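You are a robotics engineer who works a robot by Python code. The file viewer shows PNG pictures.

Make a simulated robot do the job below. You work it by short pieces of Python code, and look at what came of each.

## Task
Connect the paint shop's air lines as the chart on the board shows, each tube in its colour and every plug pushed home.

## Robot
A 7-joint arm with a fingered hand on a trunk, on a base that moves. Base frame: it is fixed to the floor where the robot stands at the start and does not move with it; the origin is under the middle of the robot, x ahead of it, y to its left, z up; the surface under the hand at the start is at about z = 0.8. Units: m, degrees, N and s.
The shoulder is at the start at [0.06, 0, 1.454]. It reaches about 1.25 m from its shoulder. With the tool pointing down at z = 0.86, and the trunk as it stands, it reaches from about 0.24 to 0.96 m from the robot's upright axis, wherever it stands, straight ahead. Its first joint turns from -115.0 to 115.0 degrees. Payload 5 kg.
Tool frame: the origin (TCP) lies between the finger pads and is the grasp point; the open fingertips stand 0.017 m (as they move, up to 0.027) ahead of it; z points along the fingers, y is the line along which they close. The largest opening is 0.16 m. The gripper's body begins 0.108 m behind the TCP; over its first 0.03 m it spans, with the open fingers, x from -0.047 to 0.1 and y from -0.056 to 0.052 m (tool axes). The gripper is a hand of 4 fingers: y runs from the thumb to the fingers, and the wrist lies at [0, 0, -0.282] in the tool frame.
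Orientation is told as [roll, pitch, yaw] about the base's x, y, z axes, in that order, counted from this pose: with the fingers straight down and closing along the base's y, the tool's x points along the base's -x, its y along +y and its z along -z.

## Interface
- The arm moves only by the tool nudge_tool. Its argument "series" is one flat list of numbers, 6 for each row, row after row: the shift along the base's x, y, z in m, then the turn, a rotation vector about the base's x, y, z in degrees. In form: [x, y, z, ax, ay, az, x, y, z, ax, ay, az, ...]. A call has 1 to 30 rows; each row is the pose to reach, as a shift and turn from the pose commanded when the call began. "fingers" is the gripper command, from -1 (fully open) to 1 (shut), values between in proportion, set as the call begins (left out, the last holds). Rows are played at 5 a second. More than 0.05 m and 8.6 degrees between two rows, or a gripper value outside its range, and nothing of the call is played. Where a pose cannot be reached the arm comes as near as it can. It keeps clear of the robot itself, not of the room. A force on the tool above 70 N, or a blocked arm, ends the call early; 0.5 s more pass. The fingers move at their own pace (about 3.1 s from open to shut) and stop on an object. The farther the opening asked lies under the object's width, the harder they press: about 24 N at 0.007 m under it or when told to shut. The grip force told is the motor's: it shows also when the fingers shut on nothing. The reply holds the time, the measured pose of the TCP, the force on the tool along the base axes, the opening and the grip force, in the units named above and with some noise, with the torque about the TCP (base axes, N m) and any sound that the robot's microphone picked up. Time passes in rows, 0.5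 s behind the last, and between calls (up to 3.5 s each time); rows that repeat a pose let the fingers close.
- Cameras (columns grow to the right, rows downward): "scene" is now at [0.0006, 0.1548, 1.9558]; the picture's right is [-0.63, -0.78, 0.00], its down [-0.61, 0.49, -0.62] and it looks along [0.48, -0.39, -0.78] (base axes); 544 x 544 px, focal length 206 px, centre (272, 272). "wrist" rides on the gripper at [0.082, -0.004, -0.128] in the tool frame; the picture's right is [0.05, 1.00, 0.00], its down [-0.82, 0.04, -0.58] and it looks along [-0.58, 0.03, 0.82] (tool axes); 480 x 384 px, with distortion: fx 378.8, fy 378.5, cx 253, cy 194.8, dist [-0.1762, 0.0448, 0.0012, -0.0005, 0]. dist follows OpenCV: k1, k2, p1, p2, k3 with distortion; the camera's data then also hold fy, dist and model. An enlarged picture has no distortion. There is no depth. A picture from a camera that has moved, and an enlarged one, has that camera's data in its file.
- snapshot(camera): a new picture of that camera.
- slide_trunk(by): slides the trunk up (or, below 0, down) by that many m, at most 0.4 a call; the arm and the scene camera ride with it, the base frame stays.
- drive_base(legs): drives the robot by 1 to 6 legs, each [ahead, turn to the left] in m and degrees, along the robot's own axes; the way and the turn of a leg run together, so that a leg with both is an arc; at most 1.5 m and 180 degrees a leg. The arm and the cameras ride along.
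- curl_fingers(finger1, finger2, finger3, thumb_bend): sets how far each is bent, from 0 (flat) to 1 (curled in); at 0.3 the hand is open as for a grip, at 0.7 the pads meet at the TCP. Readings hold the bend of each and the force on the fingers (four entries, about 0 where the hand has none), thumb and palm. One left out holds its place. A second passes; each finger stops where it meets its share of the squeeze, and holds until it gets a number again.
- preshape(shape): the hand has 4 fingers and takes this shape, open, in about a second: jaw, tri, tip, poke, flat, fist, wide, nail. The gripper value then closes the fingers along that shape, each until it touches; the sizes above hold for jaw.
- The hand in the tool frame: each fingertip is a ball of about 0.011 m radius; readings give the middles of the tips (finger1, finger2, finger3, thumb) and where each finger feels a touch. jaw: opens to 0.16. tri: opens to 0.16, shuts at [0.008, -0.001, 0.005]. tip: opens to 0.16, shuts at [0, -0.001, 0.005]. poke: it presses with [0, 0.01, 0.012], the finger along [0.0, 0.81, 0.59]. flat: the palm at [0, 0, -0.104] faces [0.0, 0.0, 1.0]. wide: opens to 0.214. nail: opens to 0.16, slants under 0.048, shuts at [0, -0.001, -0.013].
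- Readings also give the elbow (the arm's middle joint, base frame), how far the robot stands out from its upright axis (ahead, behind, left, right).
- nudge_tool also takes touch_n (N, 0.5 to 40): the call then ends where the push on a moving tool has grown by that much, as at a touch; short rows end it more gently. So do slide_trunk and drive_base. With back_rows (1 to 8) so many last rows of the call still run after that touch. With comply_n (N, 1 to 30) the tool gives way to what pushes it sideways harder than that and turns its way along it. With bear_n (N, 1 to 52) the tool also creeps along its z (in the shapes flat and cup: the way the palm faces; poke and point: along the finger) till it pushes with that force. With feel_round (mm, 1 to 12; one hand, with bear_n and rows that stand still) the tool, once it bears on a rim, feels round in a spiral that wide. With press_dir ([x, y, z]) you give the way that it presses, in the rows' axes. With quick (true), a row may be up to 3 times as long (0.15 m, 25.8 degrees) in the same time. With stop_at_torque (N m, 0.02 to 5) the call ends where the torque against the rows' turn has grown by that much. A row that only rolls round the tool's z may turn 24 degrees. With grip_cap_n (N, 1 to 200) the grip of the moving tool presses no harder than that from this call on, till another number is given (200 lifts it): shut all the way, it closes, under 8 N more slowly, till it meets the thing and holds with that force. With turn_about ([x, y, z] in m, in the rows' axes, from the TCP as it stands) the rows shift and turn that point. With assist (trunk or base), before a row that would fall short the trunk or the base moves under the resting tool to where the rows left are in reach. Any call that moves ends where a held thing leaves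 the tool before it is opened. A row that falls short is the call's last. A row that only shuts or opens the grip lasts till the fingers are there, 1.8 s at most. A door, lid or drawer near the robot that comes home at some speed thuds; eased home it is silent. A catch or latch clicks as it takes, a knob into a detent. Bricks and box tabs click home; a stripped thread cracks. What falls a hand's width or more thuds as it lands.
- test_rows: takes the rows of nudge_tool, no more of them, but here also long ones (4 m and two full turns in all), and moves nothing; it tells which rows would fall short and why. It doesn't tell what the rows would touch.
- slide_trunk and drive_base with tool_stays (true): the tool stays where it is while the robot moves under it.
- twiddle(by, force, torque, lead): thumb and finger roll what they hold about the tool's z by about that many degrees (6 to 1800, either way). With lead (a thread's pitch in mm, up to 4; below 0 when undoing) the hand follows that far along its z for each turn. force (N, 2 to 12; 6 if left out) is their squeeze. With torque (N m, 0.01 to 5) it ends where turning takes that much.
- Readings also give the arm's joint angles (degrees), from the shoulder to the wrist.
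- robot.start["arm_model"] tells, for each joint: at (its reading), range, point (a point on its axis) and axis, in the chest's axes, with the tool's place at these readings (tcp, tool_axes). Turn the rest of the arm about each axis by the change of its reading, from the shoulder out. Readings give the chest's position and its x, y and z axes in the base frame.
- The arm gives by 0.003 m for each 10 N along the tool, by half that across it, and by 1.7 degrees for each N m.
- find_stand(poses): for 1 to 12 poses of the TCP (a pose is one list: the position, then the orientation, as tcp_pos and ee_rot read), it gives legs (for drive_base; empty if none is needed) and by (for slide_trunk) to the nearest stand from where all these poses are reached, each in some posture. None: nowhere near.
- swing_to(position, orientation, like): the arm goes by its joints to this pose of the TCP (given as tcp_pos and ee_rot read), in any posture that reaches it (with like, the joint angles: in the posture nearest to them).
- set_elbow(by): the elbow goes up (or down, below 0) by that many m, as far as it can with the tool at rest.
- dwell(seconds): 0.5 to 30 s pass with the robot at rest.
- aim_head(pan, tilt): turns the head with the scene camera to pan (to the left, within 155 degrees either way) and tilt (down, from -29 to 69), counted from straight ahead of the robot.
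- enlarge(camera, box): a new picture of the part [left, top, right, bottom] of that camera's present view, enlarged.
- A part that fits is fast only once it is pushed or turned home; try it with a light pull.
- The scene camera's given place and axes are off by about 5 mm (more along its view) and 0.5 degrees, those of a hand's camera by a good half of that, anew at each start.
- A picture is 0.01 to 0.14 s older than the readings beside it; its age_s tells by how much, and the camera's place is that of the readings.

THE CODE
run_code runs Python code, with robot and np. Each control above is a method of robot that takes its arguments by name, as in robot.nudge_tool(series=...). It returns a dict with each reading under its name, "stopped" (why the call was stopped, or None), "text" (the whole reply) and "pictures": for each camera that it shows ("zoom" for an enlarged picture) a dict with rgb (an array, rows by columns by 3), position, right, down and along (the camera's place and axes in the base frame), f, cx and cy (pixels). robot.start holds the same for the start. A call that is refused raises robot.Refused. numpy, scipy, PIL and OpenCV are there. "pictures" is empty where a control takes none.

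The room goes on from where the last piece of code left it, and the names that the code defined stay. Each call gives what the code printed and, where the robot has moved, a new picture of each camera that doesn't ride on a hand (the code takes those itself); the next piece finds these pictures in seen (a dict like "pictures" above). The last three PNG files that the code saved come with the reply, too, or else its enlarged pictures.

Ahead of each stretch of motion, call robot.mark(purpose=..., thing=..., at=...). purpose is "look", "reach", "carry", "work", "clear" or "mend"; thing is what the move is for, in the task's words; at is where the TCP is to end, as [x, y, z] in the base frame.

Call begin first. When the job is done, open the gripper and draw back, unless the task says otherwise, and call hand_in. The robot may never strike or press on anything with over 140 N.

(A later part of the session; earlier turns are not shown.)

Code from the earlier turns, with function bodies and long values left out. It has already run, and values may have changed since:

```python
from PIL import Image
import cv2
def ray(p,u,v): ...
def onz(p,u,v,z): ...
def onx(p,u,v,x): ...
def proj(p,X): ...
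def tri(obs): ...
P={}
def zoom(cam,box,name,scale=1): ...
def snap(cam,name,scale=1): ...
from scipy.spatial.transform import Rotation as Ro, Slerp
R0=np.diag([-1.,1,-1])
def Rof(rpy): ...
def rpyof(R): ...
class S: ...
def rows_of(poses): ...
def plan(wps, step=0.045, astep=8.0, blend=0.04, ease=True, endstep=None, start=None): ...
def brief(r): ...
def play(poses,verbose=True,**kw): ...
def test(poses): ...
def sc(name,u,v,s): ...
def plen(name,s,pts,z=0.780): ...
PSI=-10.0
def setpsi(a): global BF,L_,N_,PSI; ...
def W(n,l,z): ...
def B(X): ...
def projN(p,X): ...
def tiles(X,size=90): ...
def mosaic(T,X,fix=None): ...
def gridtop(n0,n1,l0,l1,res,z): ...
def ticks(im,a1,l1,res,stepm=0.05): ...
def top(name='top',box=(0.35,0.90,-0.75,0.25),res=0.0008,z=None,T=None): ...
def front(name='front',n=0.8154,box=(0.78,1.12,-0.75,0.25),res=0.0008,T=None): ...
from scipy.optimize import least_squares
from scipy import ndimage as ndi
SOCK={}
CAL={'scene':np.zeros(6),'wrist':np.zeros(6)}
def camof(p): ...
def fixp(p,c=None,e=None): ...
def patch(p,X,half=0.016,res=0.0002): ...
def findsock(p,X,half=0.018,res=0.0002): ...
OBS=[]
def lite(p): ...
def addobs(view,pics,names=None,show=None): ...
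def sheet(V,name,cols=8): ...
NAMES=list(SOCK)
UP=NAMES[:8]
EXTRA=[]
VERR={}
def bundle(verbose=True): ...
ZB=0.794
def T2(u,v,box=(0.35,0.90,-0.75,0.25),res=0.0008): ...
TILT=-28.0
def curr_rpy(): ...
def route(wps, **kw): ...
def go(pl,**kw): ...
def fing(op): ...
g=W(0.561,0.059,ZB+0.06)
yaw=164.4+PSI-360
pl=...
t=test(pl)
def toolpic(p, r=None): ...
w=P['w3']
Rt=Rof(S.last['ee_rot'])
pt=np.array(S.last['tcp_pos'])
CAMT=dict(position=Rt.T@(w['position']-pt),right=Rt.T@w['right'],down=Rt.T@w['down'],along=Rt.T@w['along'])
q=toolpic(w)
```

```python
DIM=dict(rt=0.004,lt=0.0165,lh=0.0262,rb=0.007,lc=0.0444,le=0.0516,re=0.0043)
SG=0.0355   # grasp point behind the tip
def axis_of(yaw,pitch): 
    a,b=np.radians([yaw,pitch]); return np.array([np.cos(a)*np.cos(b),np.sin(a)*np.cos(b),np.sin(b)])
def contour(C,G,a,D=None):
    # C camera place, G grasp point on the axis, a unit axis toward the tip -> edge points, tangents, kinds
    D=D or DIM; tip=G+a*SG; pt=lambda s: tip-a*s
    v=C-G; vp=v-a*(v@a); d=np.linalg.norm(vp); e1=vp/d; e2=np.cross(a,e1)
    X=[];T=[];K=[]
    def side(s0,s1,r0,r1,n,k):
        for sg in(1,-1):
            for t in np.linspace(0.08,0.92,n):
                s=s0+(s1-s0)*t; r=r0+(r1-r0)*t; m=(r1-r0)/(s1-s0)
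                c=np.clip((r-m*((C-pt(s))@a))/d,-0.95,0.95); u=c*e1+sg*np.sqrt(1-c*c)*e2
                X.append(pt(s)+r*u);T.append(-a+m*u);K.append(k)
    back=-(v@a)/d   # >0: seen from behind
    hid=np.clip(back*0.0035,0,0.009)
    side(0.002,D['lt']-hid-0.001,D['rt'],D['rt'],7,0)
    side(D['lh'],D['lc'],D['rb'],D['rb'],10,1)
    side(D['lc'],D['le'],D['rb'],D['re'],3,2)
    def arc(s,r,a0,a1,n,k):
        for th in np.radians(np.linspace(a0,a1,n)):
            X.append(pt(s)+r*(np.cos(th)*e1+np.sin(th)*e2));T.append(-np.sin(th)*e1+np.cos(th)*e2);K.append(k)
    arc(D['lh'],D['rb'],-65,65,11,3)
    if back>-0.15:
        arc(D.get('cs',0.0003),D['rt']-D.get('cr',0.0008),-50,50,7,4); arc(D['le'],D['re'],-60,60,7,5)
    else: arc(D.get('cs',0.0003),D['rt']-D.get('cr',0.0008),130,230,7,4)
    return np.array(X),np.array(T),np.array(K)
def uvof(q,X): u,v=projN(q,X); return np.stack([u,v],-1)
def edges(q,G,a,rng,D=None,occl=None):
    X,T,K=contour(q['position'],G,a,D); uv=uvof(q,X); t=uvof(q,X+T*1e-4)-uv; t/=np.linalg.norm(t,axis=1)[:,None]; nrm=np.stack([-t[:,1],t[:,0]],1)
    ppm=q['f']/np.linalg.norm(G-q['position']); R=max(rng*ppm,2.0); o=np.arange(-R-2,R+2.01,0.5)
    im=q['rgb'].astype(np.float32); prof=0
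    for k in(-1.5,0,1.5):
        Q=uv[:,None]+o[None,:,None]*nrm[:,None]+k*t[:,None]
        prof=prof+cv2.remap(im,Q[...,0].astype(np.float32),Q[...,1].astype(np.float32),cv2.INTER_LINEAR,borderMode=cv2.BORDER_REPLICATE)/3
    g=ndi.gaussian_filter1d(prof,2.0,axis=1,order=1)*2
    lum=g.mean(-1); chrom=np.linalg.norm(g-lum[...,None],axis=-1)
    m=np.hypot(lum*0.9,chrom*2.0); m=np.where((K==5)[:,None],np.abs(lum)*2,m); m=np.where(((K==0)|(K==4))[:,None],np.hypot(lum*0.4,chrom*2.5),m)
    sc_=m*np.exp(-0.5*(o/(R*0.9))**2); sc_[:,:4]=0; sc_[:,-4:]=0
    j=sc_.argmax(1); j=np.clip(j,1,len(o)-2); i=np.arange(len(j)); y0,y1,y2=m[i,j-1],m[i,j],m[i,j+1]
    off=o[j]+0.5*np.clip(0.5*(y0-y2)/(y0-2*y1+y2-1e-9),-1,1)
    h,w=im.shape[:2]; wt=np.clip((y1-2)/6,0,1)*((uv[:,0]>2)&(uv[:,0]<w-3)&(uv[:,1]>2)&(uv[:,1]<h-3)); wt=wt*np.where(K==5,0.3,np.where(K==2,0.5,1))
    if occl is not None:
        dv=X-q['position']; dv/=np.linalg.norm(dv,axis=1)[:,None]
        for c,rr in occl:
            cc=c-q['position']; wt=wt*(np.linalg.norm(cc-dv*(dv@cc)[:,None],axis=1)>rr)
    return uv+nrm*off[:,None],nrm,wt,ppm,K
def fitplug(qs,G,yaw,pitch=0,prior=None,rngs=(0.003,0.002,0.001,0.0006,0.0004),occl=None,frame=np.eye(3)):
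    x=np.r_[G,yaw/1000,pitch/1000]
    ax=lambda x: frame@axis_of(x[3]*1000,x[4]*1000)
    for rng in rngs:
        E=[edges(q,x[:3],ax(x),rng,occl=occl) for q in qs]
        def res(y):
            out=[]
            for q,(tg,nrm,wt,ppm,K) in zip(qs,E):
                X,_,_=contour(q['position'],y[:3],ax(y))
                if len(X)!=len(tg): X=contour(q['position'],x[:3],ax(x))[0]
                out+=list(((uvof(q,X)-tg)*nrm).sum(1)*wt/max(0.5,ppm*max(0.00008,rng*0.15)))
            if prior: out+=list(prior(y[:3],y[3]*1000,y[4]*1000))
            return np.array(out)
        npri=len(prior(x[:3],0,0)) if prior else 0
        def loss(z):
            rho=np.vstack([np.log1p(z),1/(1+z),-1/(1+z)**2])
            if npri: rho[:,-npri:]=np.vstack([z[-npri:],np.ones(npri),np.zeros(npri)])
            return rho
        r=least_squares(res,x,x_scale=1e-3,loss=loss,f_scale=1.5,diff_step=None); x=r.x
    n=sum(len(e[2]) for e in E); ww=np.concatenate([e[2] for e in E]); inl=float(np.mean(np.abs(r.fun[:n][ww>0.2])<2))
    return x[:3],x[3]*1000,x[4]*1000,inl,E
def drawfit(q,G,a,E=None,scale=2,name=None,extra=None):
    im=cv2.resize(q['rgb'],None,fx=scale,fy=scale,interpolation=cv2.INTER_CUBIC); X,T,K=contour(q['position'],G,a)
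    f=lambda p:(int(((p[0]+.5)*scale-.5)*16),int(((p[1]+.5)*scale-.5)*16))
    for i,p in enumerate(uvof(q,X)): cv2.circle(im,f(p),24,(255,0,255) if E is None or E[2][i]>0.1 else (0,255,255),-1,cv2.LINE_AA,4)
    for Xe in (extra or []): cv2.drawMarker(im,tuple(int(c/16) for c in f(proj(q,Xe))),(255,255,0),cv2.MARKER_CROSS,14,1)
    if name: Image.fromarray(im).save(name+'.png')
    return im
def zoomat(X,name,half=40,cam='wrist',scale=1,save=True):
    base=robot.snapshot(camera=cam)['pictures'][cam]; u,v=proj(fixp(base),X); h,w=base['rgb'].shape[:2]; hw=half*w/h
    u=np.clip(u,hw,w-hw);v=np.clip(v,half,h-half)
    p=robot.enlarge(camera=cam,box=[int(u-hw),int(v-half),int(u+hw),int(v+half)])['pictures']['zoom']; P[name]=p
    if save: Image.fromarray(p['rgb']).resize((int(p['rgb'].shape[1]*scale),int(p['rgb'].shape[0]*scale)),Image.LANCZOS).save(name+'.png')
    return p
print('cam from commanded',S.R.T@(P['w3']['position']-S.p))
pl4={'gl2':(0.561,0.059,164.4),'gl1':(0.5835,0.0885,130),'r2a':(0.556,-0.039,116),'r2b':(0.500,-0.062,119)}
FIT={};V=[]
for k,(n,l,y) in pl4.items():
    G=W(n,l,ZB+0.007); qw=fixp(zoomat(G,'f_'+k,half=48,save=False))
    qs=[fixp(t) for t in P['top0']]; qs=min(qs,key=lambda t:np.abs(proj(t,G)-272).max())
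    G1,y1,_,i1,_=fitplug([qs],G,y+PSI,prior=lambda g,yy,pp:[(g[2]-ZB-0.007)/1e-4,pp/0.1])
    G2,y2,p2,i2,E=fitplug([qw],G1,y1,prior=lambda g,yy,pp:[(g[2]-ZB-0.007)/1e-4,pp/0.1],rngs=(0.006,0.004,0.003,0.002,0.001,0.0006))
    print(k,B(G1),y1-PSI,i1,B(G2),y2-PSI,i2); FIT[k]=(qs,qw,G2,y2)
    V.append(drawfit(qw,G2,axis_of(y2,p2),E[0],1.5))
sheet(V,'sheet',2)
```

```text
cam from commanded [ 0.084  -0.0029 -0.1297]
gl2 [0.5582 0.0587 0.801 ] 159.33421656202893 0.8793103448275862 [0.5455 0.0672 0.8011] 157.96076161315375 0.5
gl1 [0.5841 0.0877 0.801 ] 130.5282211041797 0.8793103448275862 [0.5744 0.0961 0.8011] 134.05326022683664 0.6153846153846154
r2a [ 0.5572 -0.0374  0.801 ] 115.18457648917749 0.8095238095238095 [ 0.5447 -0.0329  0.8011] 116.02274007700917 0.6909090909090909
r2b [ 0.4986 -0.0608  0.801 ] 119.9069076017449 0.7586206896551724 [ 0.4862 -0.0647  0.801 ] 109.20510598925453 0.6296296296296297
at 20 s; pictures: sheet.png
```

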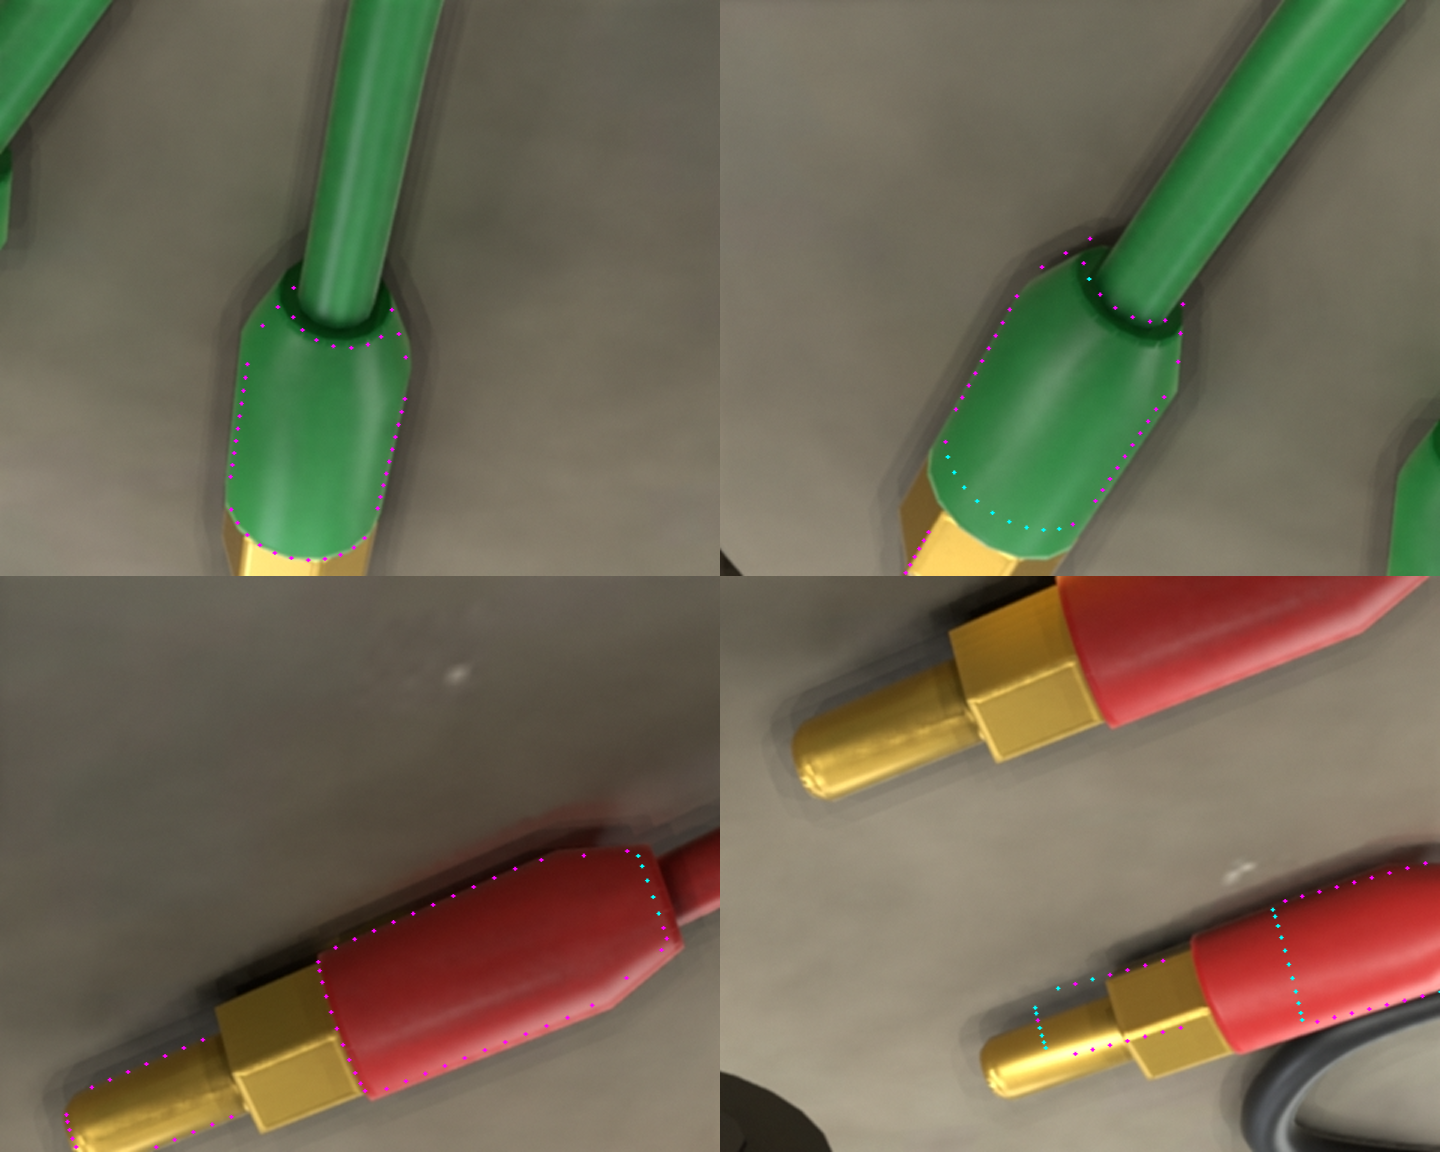

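```python
for i in range(3):
    a=robot.snapshot(camera='wrist')['pictures']['wrist']; print(a['position'],a['along'],a['age_s'])
print(P['w3']['position'])
V=[]
for k,(n,l,y) in pl4.items():
    qs=FIT[k][0]
    G1,y1,_,i1,_=fitplug([qs],W(n,l,ZB+0.007),y+PSI,prior=lambda g,yy,pp:[(g[2]-ZB-0.007)/1e-4,pp/0.1])
    d=(qs['position']-G1)/(qs['position']-G1)[2]
    qw=fixp(zoomat(G1+d*0.008,'f_'+k,half=64,save=False)); best=None
    for dz in np.arange(0.002,0.016,0.002):
        f=fitplug([qs,qw],G1+d*dz,y1,prior=lambda g,yy,pp:[pp/1.0])
        if best is None or f[3]>best[3]: best=f
    G2,y2,p2,i2,E=best
    print(k,B(G1),y1-PSI,i1,B(G2),y2-PSI,p2,i2); FIT[k]=(qs,qw,G2,y2)
    V.append(drawfit(qw,G2,axis_of(y2,p2),E[1],1.5))
sheet(V,'sheet',2)
```

```text
[ 0.6865 -0.0895  0.9291] [-0.8206  0.3483 -0.4531] 0.041
[ 0.6865 -0.0895  0.9291] [-0.8206  0.3483 -0.4531] 0.041
[ 0.6865 -0.0895  0.9291] [-0.8206  0.3483 -0.4531] 0.041
[ 0.6865 -0.0895  0.9291]
gl2 [0.5582 0.0587 0.801 ] 159.33421656202893 0.8793103448275862 [0.5537 0.0574 0.8113] 159.54738825047423 0.4677952687028753 0.8840579710144928
gl1 [0.5841 0.0877 0.801 ] 130.5282211041797 0.8793103448275862 [0.5773 0.0857 0.816 ] 131.2620293907667 0.28716054167618443 0.8840579710144928
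r2a [ 0.5572 -0.0374  0.801 ] 115.18457648917749 0.8095238095238095 [ 0.5545 -0.0377  0.807 ] 116.33055711536265 -0.7060268430100671 0.8255813953488372
r2b [ 0.4986 -0.0608  0.801 ] 119.9069076017449 0.7586206896551724 [ 0.5047 -0.0541  0.8228] 114.85237869505791 0.8354919846104397 1.0
at 20 s; pictures: sheet.png
```

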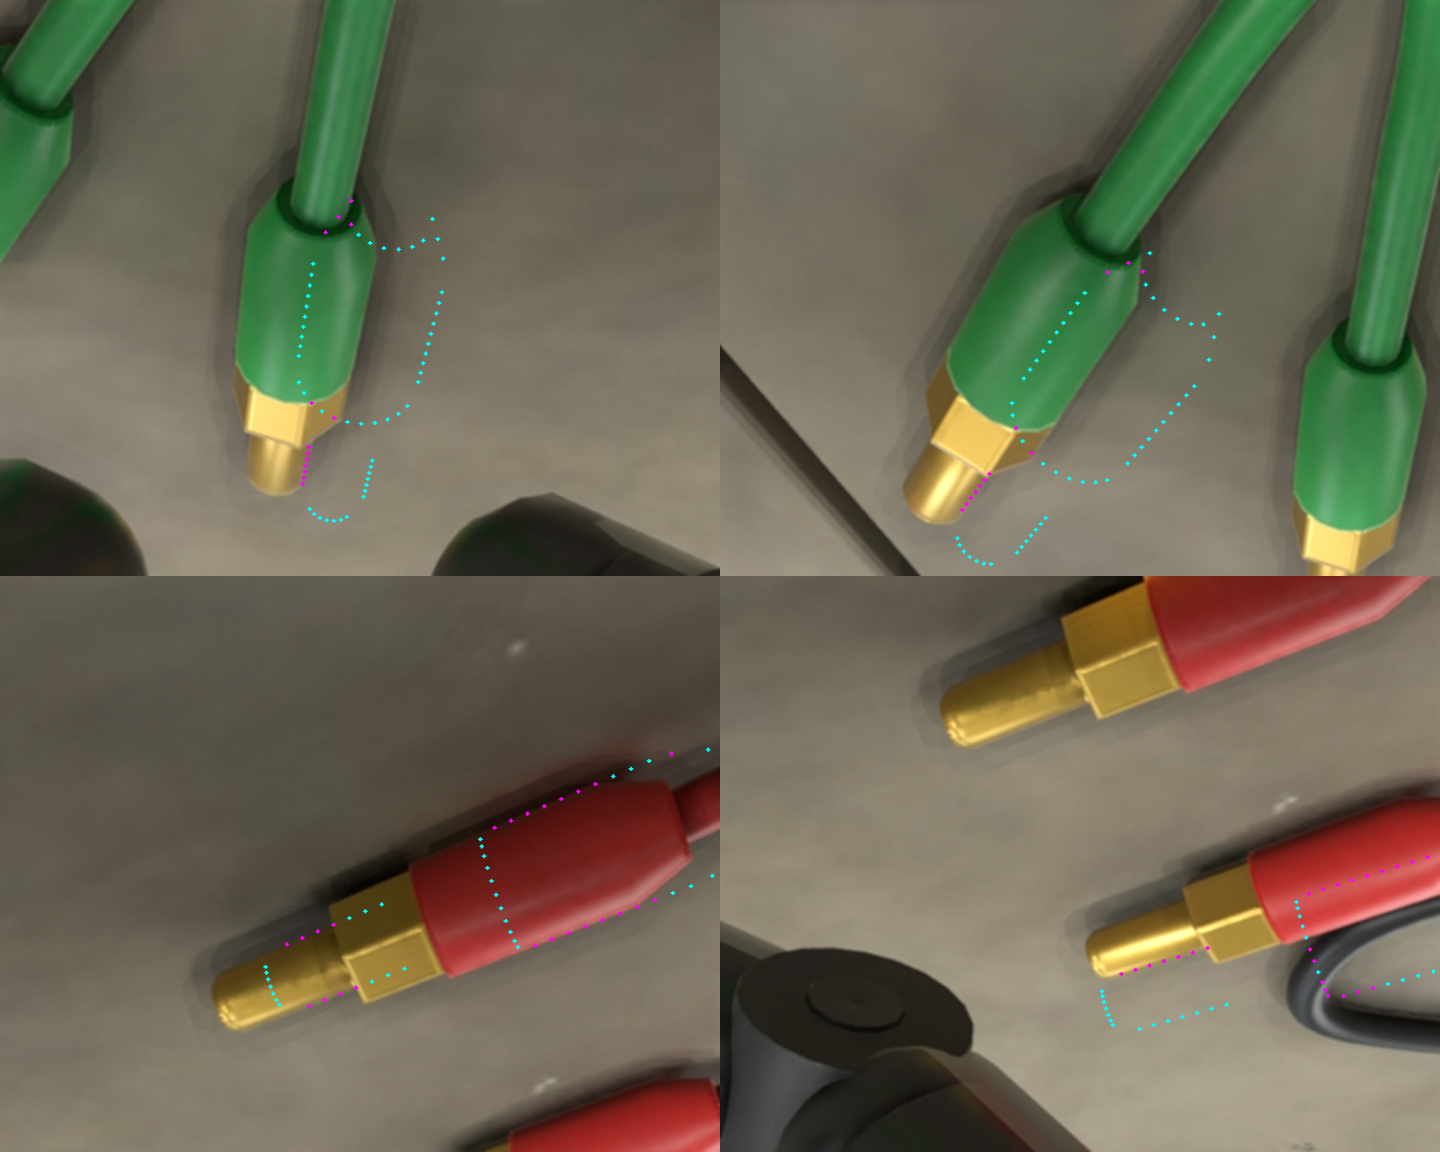

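```python
TIE=[]  # (view, picture, name, uv)
PTS={}
def flatprior(z,sz=1e-4,sp=0.1): return lambda g,yy,pp:[(g[2]-z)/sz,pp/sp]
def tie(view,p,k,G,yaw,z,rngs=(0.003,0.002,0.001,0.0006,0.0004)):
    q=fixp(p); G2,y2,p2,i2,E=fitplug([q],G,yaw,prior=flatprior(z),rngs=rngs)
    Xr=G2+axis_of(y2,p2)*(SG-DIM['lh']); TIE.append((view,lite(p),k,proj(q,Xr))); PTS.setdefault(k,Xr)
    print(view,k,B(G2),round(y2-PSI,1),round(i2,2)); return drawfit(q,G2,axis_of(y2,p2),E[0],1)
def init2(p,tipuv,rearuv,z):
    q=fixp(p); a=onz(q,*tipuv,z); b=onz(q,*rearuv,z); d=(a-b)/np.linalg.norm(a-b)
    return (a+b)/2-d*(SG-DIM['le']/2),np.degrees(np.arctan2(d[1],d[0]))
V=[];V2=[]
for k,(t,rr) in dict(gl2=((466,288),(489,165)),gl1=((274,243),(361,112)),r2a=((750,222),(955,140)),r2b=((819,334),(1000,275))).items():
    G,y=init2(P['w3'],np.array(t)/2,np.array(rr)/2,0.805)
    V.append(tie('w3',P['f_'+k],k,G,y,0.805))
allp={'gl2':(239,424,160),'gl1':(202,396,130),'r2a':(361,430,116),'r2b':(390,502,119),'k3':(675,626,-100),'k4':(686,571,-101),'b3':(747,305,5),'b4':(812,304,5),'b1':(971,301,-25),'b2':(1024,341,-45),'g1':(1067,404,-80),'g2':(1077,464,-88),'b6':(657,452,65),'r1a':(313,177,54),'r1b':(283,210,54)}
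def bestpic(T,G): return min(T,key=lambda t:np.abs(proj(fixp(t),G)-np.array(t['rgb'].shape[1::-1])/2).max())
def crop(im,q,G,h=60):
    u,v=proj(q,G).astype(int); im=np.pad(im,((h,h),(h,h),(0,0))); return cv2.resize(im[v:v+2*h,u:u+2*h],(200,200))
for k,(u,v,y) in allp.items():
    G=W(*T2(u,v),0.801); p=bestpic(P['top0'],G); V2.append(crop(tie('sB',p,k,G,y+PSI,0.801),fixp(p),G))
    if k in('gl2','gl1','r2a','r2b','r1a','r1b'): V2.append(crop(tie('sA',P['z7'],k,G,y+PSI,0.801),fixp(P['z7']),G))
    if k in('b1','b2','b3','b4','g1','g2'): V2.append(crop(tie('sA',P['z2'],k,G,y+PSI,0.801),fixp(P['z2']),G))
    if k in('k3','k4','b1','b2','b3','b4','g1','g2','b6'): V2.append(crop(tie('w1',P['w1b'],k,G,y+PSI,0.801),fixp(P['w1b']),G))
sheet(V,'sheet',2);sheet(V2,'sheet2',8)
```

```text
w3 gl2 [0.5507 0.0659 0.8051] 159.5 0.88
w3 gl1 [0.5754 0.0963 0.8052] 133.5 0.92
w3 r2a [ 0.5489 -0.0316  0.805 ] 115.8 0.88
w3 r2b [ 0.4891 -0.0557  0.8049] 120.5 0.87
sB gl2 [0.5582 0.0587 0.801 ] 159.3 0.88
sA gl2 [0.5586 0.0586 0.801 ] 159.0 0.84
sB gl1 [0.5841 0.0877 0.801 ] 130.5 0.88
sA gl1 [0.5848 0.0876 0.801 ] 131.3 0.83
sB r2a [ 0.5572 -0.0374  0.801 ] 115.2 0.81
sA r2a [ 0.5577 -0.0372  0.801 ] 115.6 0.84
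sB r2b [ 0.4986 -0.0608  0.801 ] 119.9 0.76
sA r2b [ 0.4991 -0.0608  0.801 ] 120.6 0.84
sB k3 [ 0.401  -0.2896  0.801 ] -101.2 0.89
w1 k3 [ 0.4005 -0.2905  0.801 ] -101.8 0.88
sB k4 [ 0.4445 -0.299   0.801 ] -101.4 0.87
w1 k4 [ 0.444  -0.2998  0.801 ] -102.0 0.64
sB b3 [ 0.6543 -0.3476  0.801 ] 6.6 0.78
sA b3 [ 0.6547 -0.3481  0.801 ] 7.4 0.88
w1 b3 [ 0.6542 -0.3474  0.801 ] 5.7 0.89
sB b4 [ 0.6551 -0.3993  0.801 ] 6.2 0.82
sA b4 [ 0.6556 -0.3999  0.801 ] 7.3 0.82
w1 b4 [ 0.6551 -0.3992  0.801 ] 5.2 0.89
sB b1 [ 0.6567 -0.5241  0.801 ] -28.9 0.98
sA b1 [ 0.6569 -0.524   0.801 ] -29.0 1.0
w1 b1 [ 0.6568 -0.5248  0.801 ] -28.8 1.0
sB b2 [ 0.6274 -0.5664  0.801 ] -45.2 1.0
sA b2 [ 0.6279 -0.5667  0.801 ] -45.4 1.0
w1 b2 [ 0.6275 -0.5671  0.801 ] -44.6 1.0
sB g1 [ 0.5768 -0.6003  0.801 ] -76.9 0.89
sA g1 [ 0.5773 -0.6004  0.801 ] -77.0 0.89
w1 g1 [ 0.5768 -0.6012  0.801 ] -77.1 0.89
sB g2 [ 0.5294 -0.609   0.801 ] -84.7 1.0
sA g2 [ 0.5298 -0.6088  0.801 ] -84.7 1.0
w1 g2 [ 0.5294 -0.6099  0.801 ] -85.1 1.0
sB b6 [ 0.5396 -0.274   0.801 ] 65.4 0.85
w1 b6 [ 0.5389 -0.2748  0.801 ] 64.6 0.86
sB r1a [ 0.7569 -0.0027  0.801 ] 52.8 0.78
sA r1a [ 0.7577 -0.0031  0.801 ] 53.1 0.86
sB r1b [0.7314 0.0214 0.801 ] 51.9 0.78
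sA r1b [0.7323 0.0208 0.801 ] 52.0 0.8
at 20 s; pictures: sheet.png, sheet2.png
```

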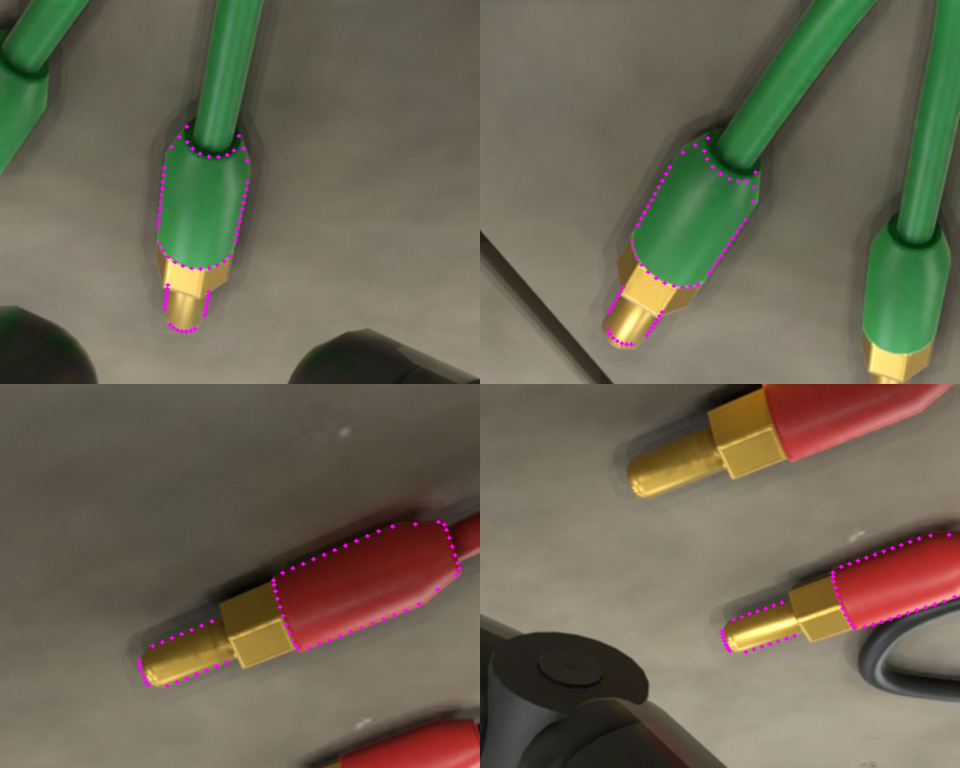

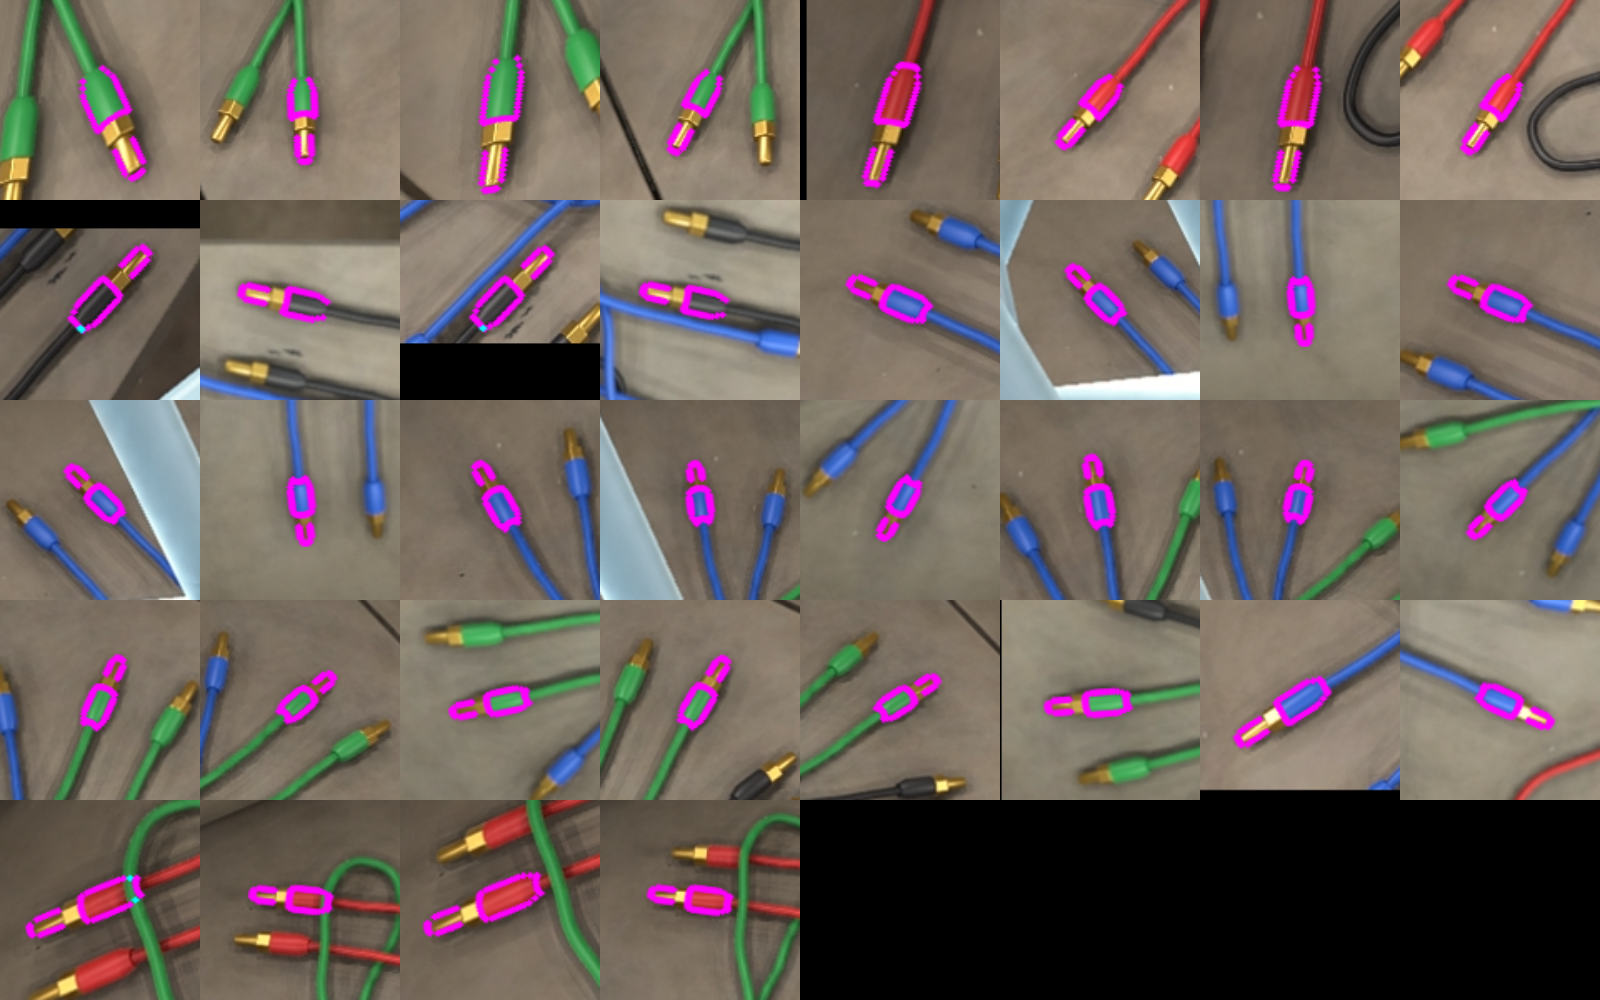

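```python
ZP=0.803
def rotv(v):
    return Ro.from_rotvec(v).as_matrix()
def bundle(verbose=True,wsig=(0.0009,0.002)):
    global ZP,ZB
    ALL=[(v,p,k,uv,0.00012) for v,p,k,uv in OBS]+[(v,p,k,uv,0.0003) for v,p,k,uv in TIE]
    views=sorted({o[0] for o in ALL}); tn=list(PTS); nv=len(views)
    x0=np.r_[np.radians(PSI),np.mean([B(SOCK[k])[0] for k in NAMES]),SOCK['AS'][2],SOCK['M1'][2],[B(SOCK[k])[1] for k in NAMES],CAL['scene'],CAL['wrist'],ZP,np.concatenate([VERR.get(v,np.zeros(6)) for v in views]),np.concatenate([PTS[k][:2] for k in tn])]
    A=[];
    for v,p,k,uv,s in ALL:
        M=np.array([p['right'],p['down'],p['along']]).T; U,_,Vt=np.linalg.svd(M); A.append(U@Vt)
    A=np.array(A); POS=np.array([o[1]['position'] for o in ALL]); VI=np.array([views.index(o[0]) for o in ALL]); CW=np.array([camof(o[1])=='wrist' for o in ALL])
    KI=np.array([(NAMES+tn).index(o[2]) for o in ALL]); F=np.array([o[1]['f'] for o in ALL]); SS=np.array([o[4] for o in ALL])
    XY=[]
    for (v,p,k,uv,s),a in zip(ALL,A):
        d=np.array([p['right'],p['down'],p['along']]).T; d=np.linalg.solve(d,ray(p,*uv)[1]); XY.append(d[:2]/d[2])
    XY=np.array(XY); vs=np.array([[.0009]*3+[.002]*3 if v[0]=='s' else [wsig[0]]*3+[wsig[1]]*3 for v in views])
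    def unpack(x):
        n=np.array([np.cos(x[0]),np.sin(x[0]),0]); l=np.array([-n[1],n[0],0])
        so=np.array([n*x[1]+l*x[4+i]+np.array([0,0,x[2] if k in UP else x[3]]) for i,k in enumerate(NAMES)])
        pts=np.c_[x[35+6*nv:].reshape(-1,2),np.full(len(tn),x[34])]
        return so,{'scene':x[22:28],'wrist':x[28:34]},x[35:35+6*nv].reshape(-1,6),pts
    def res(x):
        so,c,e,pts=unpack(x); C=np.where(CW[:,None],c['wrist'],c['scene'])
        pos=POS+np.einsum('nij,nj->ni',A,C[:,:3])+e[VI,:3]; M=rotv(e[:,3:])[VI]@A@rotv(C[:,3:])
        Y=np.einsum('nji,nj->ni',M,np.vstack([so,pts])[KI]-pos); sig=np.hypot(0.3/F,SS/np.linalg.norm(Y,axis=1))
        out=[((Y[:,:2]/Y[:,2:]-XY)/sig[:,None]).ravel(),c['scene']/np.array([.004,.004,.007,.007,.007,.007]),c['wrist']/np.array([.002,.002,.004,.004,.004,.004]),(e/vs).ravel()]
        for f in EXTRA: out.append(np.atleast_1d(f(x)))
        return np.concatenate(out)
    r=least_squares(res,x0,x_scale=1e-3,loss='soft_l1',f_scale=2.5,max_nfev=40); x=r.x
    so,c,e,pts=unpack(x); SOCK.update(dict(zip(NAMES,so))); CAL.update(c); VERR.update(dict(zip(views,e))); PTS.update(dict(zip(tn,pts))); setpsi(np.degrees(x[0])); ZP=x[34]; ZB=ZP-DIM['rb']
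    sd=np.sqrt(np.diag(np.linalg.inv(r.jac.T@r.jac)))
    if verbose:
        print('rms %.2f psi %.2f'%(np.sqrt(np.mean(r.fun[:2*len(ALL)]**2)),PSI),'n,zu,zl',x[1:4],'ZP %.4f'%ZP,'sd',sd[:5],sd[34].round(4)); print('l',x[4:22])
        for k in c: print(k,(c[k][:3]*1000).round(1),np.degrees(c[k][3:]).round(2))
        print('wrist sd',(sd[28:31]*1000).round(1),np.degrees(sd[31:34]).round(2))
        for v in views[-4:]: print(v,(VERR[v][:3]*1000).round(1),np.degrees(VERR[v][3:]).round(2))
    return r
r_=bundle()
```

```text
rms 0.33 psi -9.51 n,zu,zl [0.7958 1.0512 0.9161] ZP 0.8079 sd [0.0035 0.0017 0.0025 0.0027 0.0019] 0.0025
l [ 0.0626 -0.0597 -0.1058 -0.2501 -0.2962 -0.4304 -0.4765 -0.6188  0.0768  0.0307 -0.0154 -0.0615 -0.1648 -0.2109 -0.34   -0.3861 -0.5083 -0.6185]
scene [ 3.3 -0.8  1.9] [ 0.16  0.13 -0.11]
wrist [ 4.7 -0.  -1.2] [-0.    0.1   0.17]
wrist sd [1.  1.6 2.1] [0.14 0.12 0.16]
sA [-0.1 -0.1  0. ] [-0.02 -0.01 -0.  ]
sB [-0.  -0.1 -0. ] [0.01 0.01 0.  ]
w1 [0.2 0.4 0.4] [ 0.03 -0.01  0.02]
w3 [-0.1 -0.2 -0.4] [-0.03  0.01 -0.03]
at 20 s; pictures: none, as the robot has not moved
```

```python
CAMT['position']=np.array([0.082,-0.004,-0.128])
q=toolpic(P['w3b'])
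a=onx(q,351/2,380/2,0); b=onx(q,626/2,385/2,0); print(a,b,(a+b)/2,S.last['fingertips'])
def toolof(p):
    # tool pose (base frame) that belongs to this wrist picture
    A=np.array([p['right'],p['down'],p['along']]).T; At=np.array([CAMT['right'],CAMT['down'],CAMT['along']]).T
    U,_,Vt=np.linalg.svd(A@At.T); R=U@Vt
    return p['position']-R@CAMT['position'],R
tp,tR=toolof(P['w3']); print(tp,S.p,S.last['tcp_pos'],rpyof(tR))
q=fixp(P['f_gl2'])
G,y,pp,inl,E=fitplug([q],*init2(P['w3'],np.array((466,288))/2,np.array((489,165))/2,ZP),prior=flatprior(ZP)); print(G,y,inl,tR.T@(G-tp))
# size of the plug from the four close views
def fitdims(items,keys):
    x=np.r_[[DIM[k] for k in keys],np.concatenate([np.r_[G[:2],y/1000] for q,G,y in items])]; nk=len(keys)
    for rng in (0.001,0.0006,0.0005):
        D=dict(DIM,**dict(zip(keys,x[:nk]))); Es=[edges(q,np.r_[x[nk+3*i:nk+3*i+2],ZP],axis_of(x[nk+3*i+2]*1000,0),rng,D) for i,(q,_,_) in enumerate(items)]
        def res(z):
            D=dict(DIM,**dict(zip(keys,z[:nk]))); o=[]
            for i,((q,_,_),(tg,nrm,wt,ppm,K)) in enumerate(zip(items,Es)):
                X=contour(q['position'],np.r_[z[nk+3*i:nk+3*i+2],ZP],axis_of(z[nk+3*i+2]*1000,0),D)[0]; o+=list(((uvof(q,X)-tg)*nrm).sum(1)*wt/0.6)
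            return np.array(o)
        x=least_squares(res,x,x_scale=1e-3,loss='cauchy').x
    return dict(zip(keys,x[:nk]))
items=[]
for k,(t,rr) in dict(gl2=((466,288),(489,165)),gl1=((274,243),(361,112)),r2a=((750,222),(955,140)),r2b=((819,334),(1000,275))).items():
    q=fixp(P['f_'+k]); f=fitplug([q],*init2(P['w3'],np.array(t)/2,np.array(rr)/2,ZP),prior=flatprior(ZP)); items.append((q,f[0],f[1])); print(k,B(f[0]),f[1]-PSI)
DIM.update(cs=0.0003,cr=0.0008)
print(fitdims(items,['rt','lh','rb','lc','le','re','cr']))
```

```text
[ 0.     -0.0144  0.0022] [0.     0.012  0.0033] [ 0.     -0.0012  0.0027] [[0.0305, 0.1257, -0.0157], [-0.0003, 0.0232, 0.006], [-0.0297, 0.1244, -0.0153], [-0.0003, -0.0261, 0.0038]]
[ 0.5651 -0.037   0.8541] [ 0.563  -0.0347  0.854 ] [0.565, -0.0364, 0.8561] [ -0.1 -27.8 155. ]
[ 0.5575 -0.0322  0.8078] 150.01206435770595 0.8153846153846154 [ 0.0137 -0.0011  0.0451]
gl2 [0.5551 0.0604 0.8078] 159.52322794575474
gl1 [0.5793 0.0901 0.8079] 133.45612516909418
r2a [ 0.553  -0.0353  0.8078] 115.80446047523883
r2b [ 0.4946 -0.0588  0.8078] 120.79352668559348
Traceback (most recent call last):
  File "code21", line 29, in <module>
    print(fitdims(items,['rt','lh','rb','lc','le','re','cr']))
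          ~~~~~~~^^^^^^^^^^^^^^^^^^^^^^^^^^^^^^^^^^^^^^^^^^^^
  File "code21", line 23, in fitdims
    x=least_squares(res,x,x_scale=1e-3,loss='cauchy').x
      ~~~~~~~~~~~~~^^^^^^^^^^^^^^^^^^^^^^^^^^^^^^^^^^
  File "code21", line 21, in res
    X=contour(q['position'],np.r_[z[nk+3*i:nk+3*i+2],ZP],axis_of(z[nk+3*i+2]*1000,0),D)[0]; o+=list(((uvof(q,X)-tg)*nrm).sum(1)*wt/0.6)
                                                                                                      ~~~~~~~~~^~~
ValueError: operands could not be broadcast together with shapes (58,2) (65,2)
at 20 s; pictures: none, as the robot has not moved
```

```python
_contour=contour
def contour(C,G,a,D=None):
    X,T,K=_contour(C,G,a,D)
    if len(X)==58: X=np.vstack([X,np.repeat(X[-1:],7,0)]);T=np.vstack([T,np.repeat(T[-1:],7,0)]);K=np.r_[K,[5]*7]
    return X,T,K
try:
    dd=fitdims(items[:3],['rt','lh','rb','lc','le','re','cr']); print(dd)
except Exception as e: print(e)
TILT=-25.0; PINCH=np.array([0,-0.0012,0.005])
def Rg(yaw,tilt=None,roll=2.5): return Ro.from_euler('yxz',[TILT if tilt is None else tilt,roll,yaw],degrees=True).as_matrix()@R0
def eul(R,near):
    e=rpyof(R); e[2]+=360*np.round((near-e[2])/360); return e
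def sync():
    p=robot.snapshot(camera='wrist')['pictures']['wrist']; S.p,S.R=toolof(p); S.rpy=curr_rpy(); return p
sync()
G=items[0][1]; yaw=items[0][2]-360
R=Rg(yaw); e=eul(R,yaw); tgt=G+[0,0,0.004]-R@PINCH
print(tgt,e,S.p)
robot.mark(purpose='reach',thing='first plug of the left green tube',at=[float(x) for x in tgt])
pl=route([(tgt+[0,0,0.022],e),(tgt+[0,0,0.005],e)],step=0.014,blend=0.008)
r=go(pl)
pl=[(tgt+[0,0,0.005-0.001*k],R) for k in range(1,12)]
r=play(pl,touch_n=2.5,verbose=2)
p=sync(); print(S.p,S.p-tgt)
zoom('wrist',[140,85,340,245],'g1',2)
```

```text
{'rt': np.float64(0.00378600489162246), 'lh': np.float64(0.025158721662854773), 'rb': np.float64(0.006953554529059981), 'lc': np.float64(0.04430738199233124), 'le': np.float64(0.050277626558470796), 're': np.float64(0.004473757237424442), 'cr': np.float64(0.0006824683877702844)}
[ 0.5588 -0.0341  0.8164] [   2.7581  -24.9746 -211.1532] [ 0.5651 -0.037   0.8541]
{'stopped': None, 'clock': 21.6, 'tcp_pos': [0.5584, -0.0311, 0.8229], 'ee_rot': [3.0, -25.2, 148.5], 'force': [-0.4, -0.2, 0.9], 'moment': [0.0, 0.03, -0.02], 'opening': 0.0269, 'finger_force': 0.1, 'joint angles': [-60.8, 81.7, -20.4, 84.3, 54.5, 50.1, 94.9]}
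clock: 22.6
tcp_pos: [0.5591, -0.0325, 0.8213]
ee_rot: [2.8, -25.1, 148.5]
force: [0.3, 0.3, 1.2]
moment: [0.0, -0.02, -0.02]
opening: 0.0269
finger_force: 0.0
shape: tip
bend: [0.01, 0.64, 0.01, 0.63]
finger forces: [0.0, 0.0, 0.1, 0.1, 0.8, 0.1]
fingertips: [[0.0305, 0.1257, -0.0157], [-0.0003, 0.0232, 0.006], [-0.0297, 0.1244, -0.0153], [-0.0003, -0.0261, 0.0038]]
touch: [-, -, -, [0.0085, -0.0294, 0.0168]]
joint angles: [-60.7, 81.7, -20.4, 84.3, 54.5, 50.0, 94.7]
elbow: [0.4596, -0.0161, 1.485]
joints allow a turn about the tool's z of: [80.0, -340.0]
trunk travel left (down, up): [-0.808, 0.182]
robot x, y, heading: [-0.0346, -0.2177, -31.9]
stands out: [0.586, 0.31, 0.55, 0.35]
chest position: [-0.0354, -0.2152, 1.4522]
chest axes: [[0.8513, -0.5246, 0.0], [0.5246, 0.8513, -0.0003], [0.0002, 0.0003, 1.0]]
head pan, tilt: [-38.8, 51.6]
stopped in row 3: the force on the tool changed by as much as was asked; the commanded pose now lies on the row's line, as far along as the tool got
[ 0.5593 -0.0316  0.8199] [0.0005 0.0025 0.0035]
at 23 s; pictures: scene, g1.png
```

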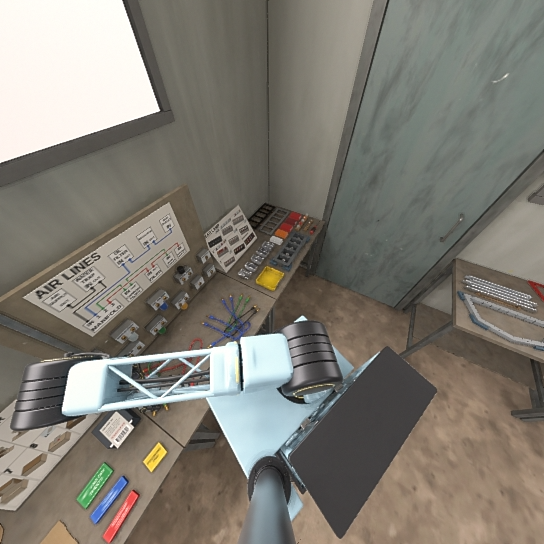

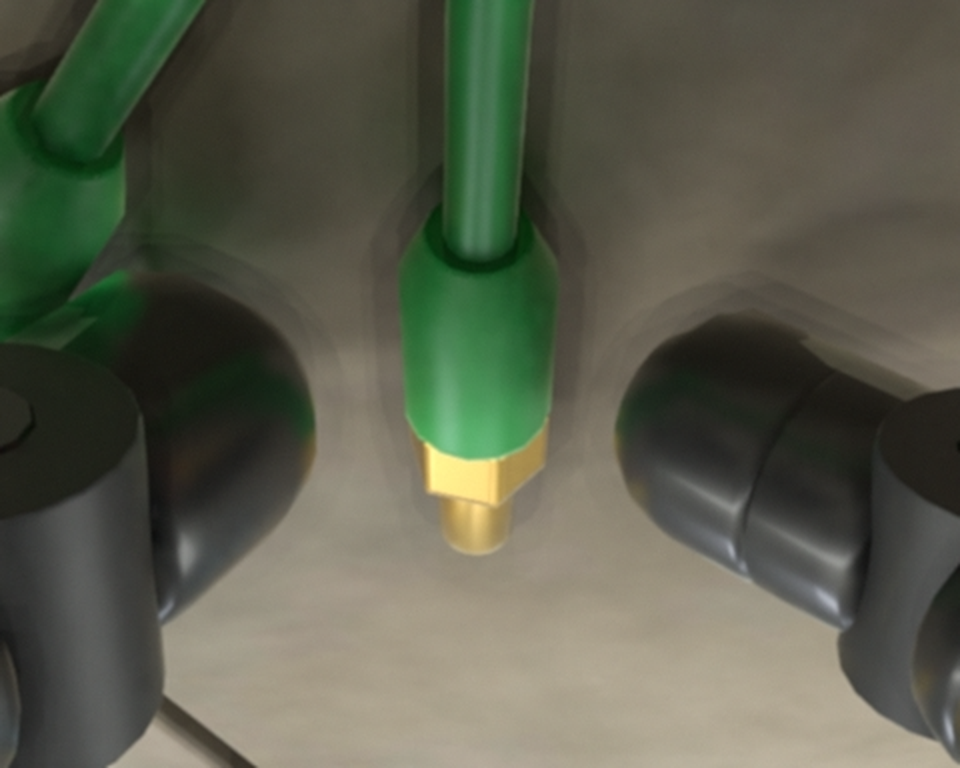

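```python
DIM.update(rt=0.0038,lt=0.016,lh=0.0252,rb=0.007,lc=0.0443,le=0.0505,re=0.0045,cr=0.0007)
def occl_tool(r):
    f2,th=np.array(r['fingertips'][1]),np.array(r['fingertips'][3]); o=[]
    for t in(0,0.4,0.8): o+=[(f2+t*np.array([0,0.0135,-0.0206]),0.0116),(th+t*np.array([0,-0.0147,-0.0207]),0.0124)]
    return o
HF=Rg(0,TILT,0).T    # level frame (x along the plug, z up) in tool axes
def inhand(name='ih',init=None,show=True,prior=None,rngs=(0.003,0.002,0.001,0.0006,0.0004)):
    p=robot.enlarge(camera='wrist',box=[170,112,310,224])['pictures']['zoom']; P[name]=p; q=toolpic(p)
    G0,y0,p0=init if init else (PINCH+HF@[0,0,-0.008],0,0)
    f=fitplug([q],G0,y0,p0,prior=prior,occl=occl_tool(S.last),frame=HF,rngs=rngs)
    G,y,pp,inl,E=f; a=HF@axis_of(y,pp)
    print('in hand: G-pinch (level) mm',(HF.T@(G-PINCH)*1000).round(1),'yaw %.1f pitch %.1f inl %.2f'%(y,pp,inl),'tip(level)',(HF.T@(G+a*SG-PINCH)*1000).round(1))
    if show: drawfit(q,G,a,E[0],2,name)
    return G,y,pp
ih0=inhand('ih0',prior=lambda g,y,p:[p/0.5])
robot.mark(purpose='reach',thing='first plug of the left green tube',at=[float(x) for x in S.p])
r=play([(S.p,S.R)],fingers=1,verbose=2)
ih1=inhand('ih1',init=ih0,prior=lambda g,y,p:[p/0.5])
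```

```text
in hand: G-pinch (level) mm [-1.   0.8 -8.8] yaw 0.6 pitch 0.2 inl 0.97 tip(level) [34.5  1.1 -8.6]
clock: 24.6
tcp_pos: [0.5586, -0.0324, 0.8222]
ee_rot: [2.8, -25.1, 148.5]
force: [-0.1, 0.6, 1.6]
mean force: [0.02, 0.06, 1.27]
moment: [0.0, 0.02, -0.02]
opening: 0.0032
finger_force: 5.1
shape: tip
bend: [0.04, 0.7, 0.04, 0.7]
finger forces: [0.1, 3.2, 0.0, 0.0, 2.9, 0.0]
fingertips: [[0.0302, 0.1217, -0.0119], [-0.0001, 0.012, 0.0052], [-0.0297, 0.1205, -0.012], [0.0003, -0.0116, 0.004]]
touch: [-, [0.0022, 0.005, 0.0104], -, [0.0032, -0.0026, 0.0089]]
joint angles: [-60.8, 81.6, -20.4, 84.4, 54.4, 50.0, 94.8]
elbow: [0.4612, -0.0186, 1.4866]
joints allow a turn about the tool's z of: [80.0, -340.0]
trunk travel left (down, up): [-0.808, 0.182]
robot x, y, heading: [-0.0346, -0.2177, -31.9]
stands out: [0.586, 0.31, 0.548, 0.35]
chest position: [-0.0356, -0.2153, 1.4523]
chest axes: [[0.8513, -0.5246, 0.0], [0.5246, 0.8513, -0.0002], [0.0001, 0.0002, 1.0]]
head pan, tilt: [-38.8, 51.6]
in hand: G-pinch (level) mm [-2.5  0.8 -9.6] yaw -0.2 pitch 0.5 inl 1.00 tip(level) [33.   0.7 -9.4]
at 25 s; pictures: scene, ih0.png, ih1.png
```

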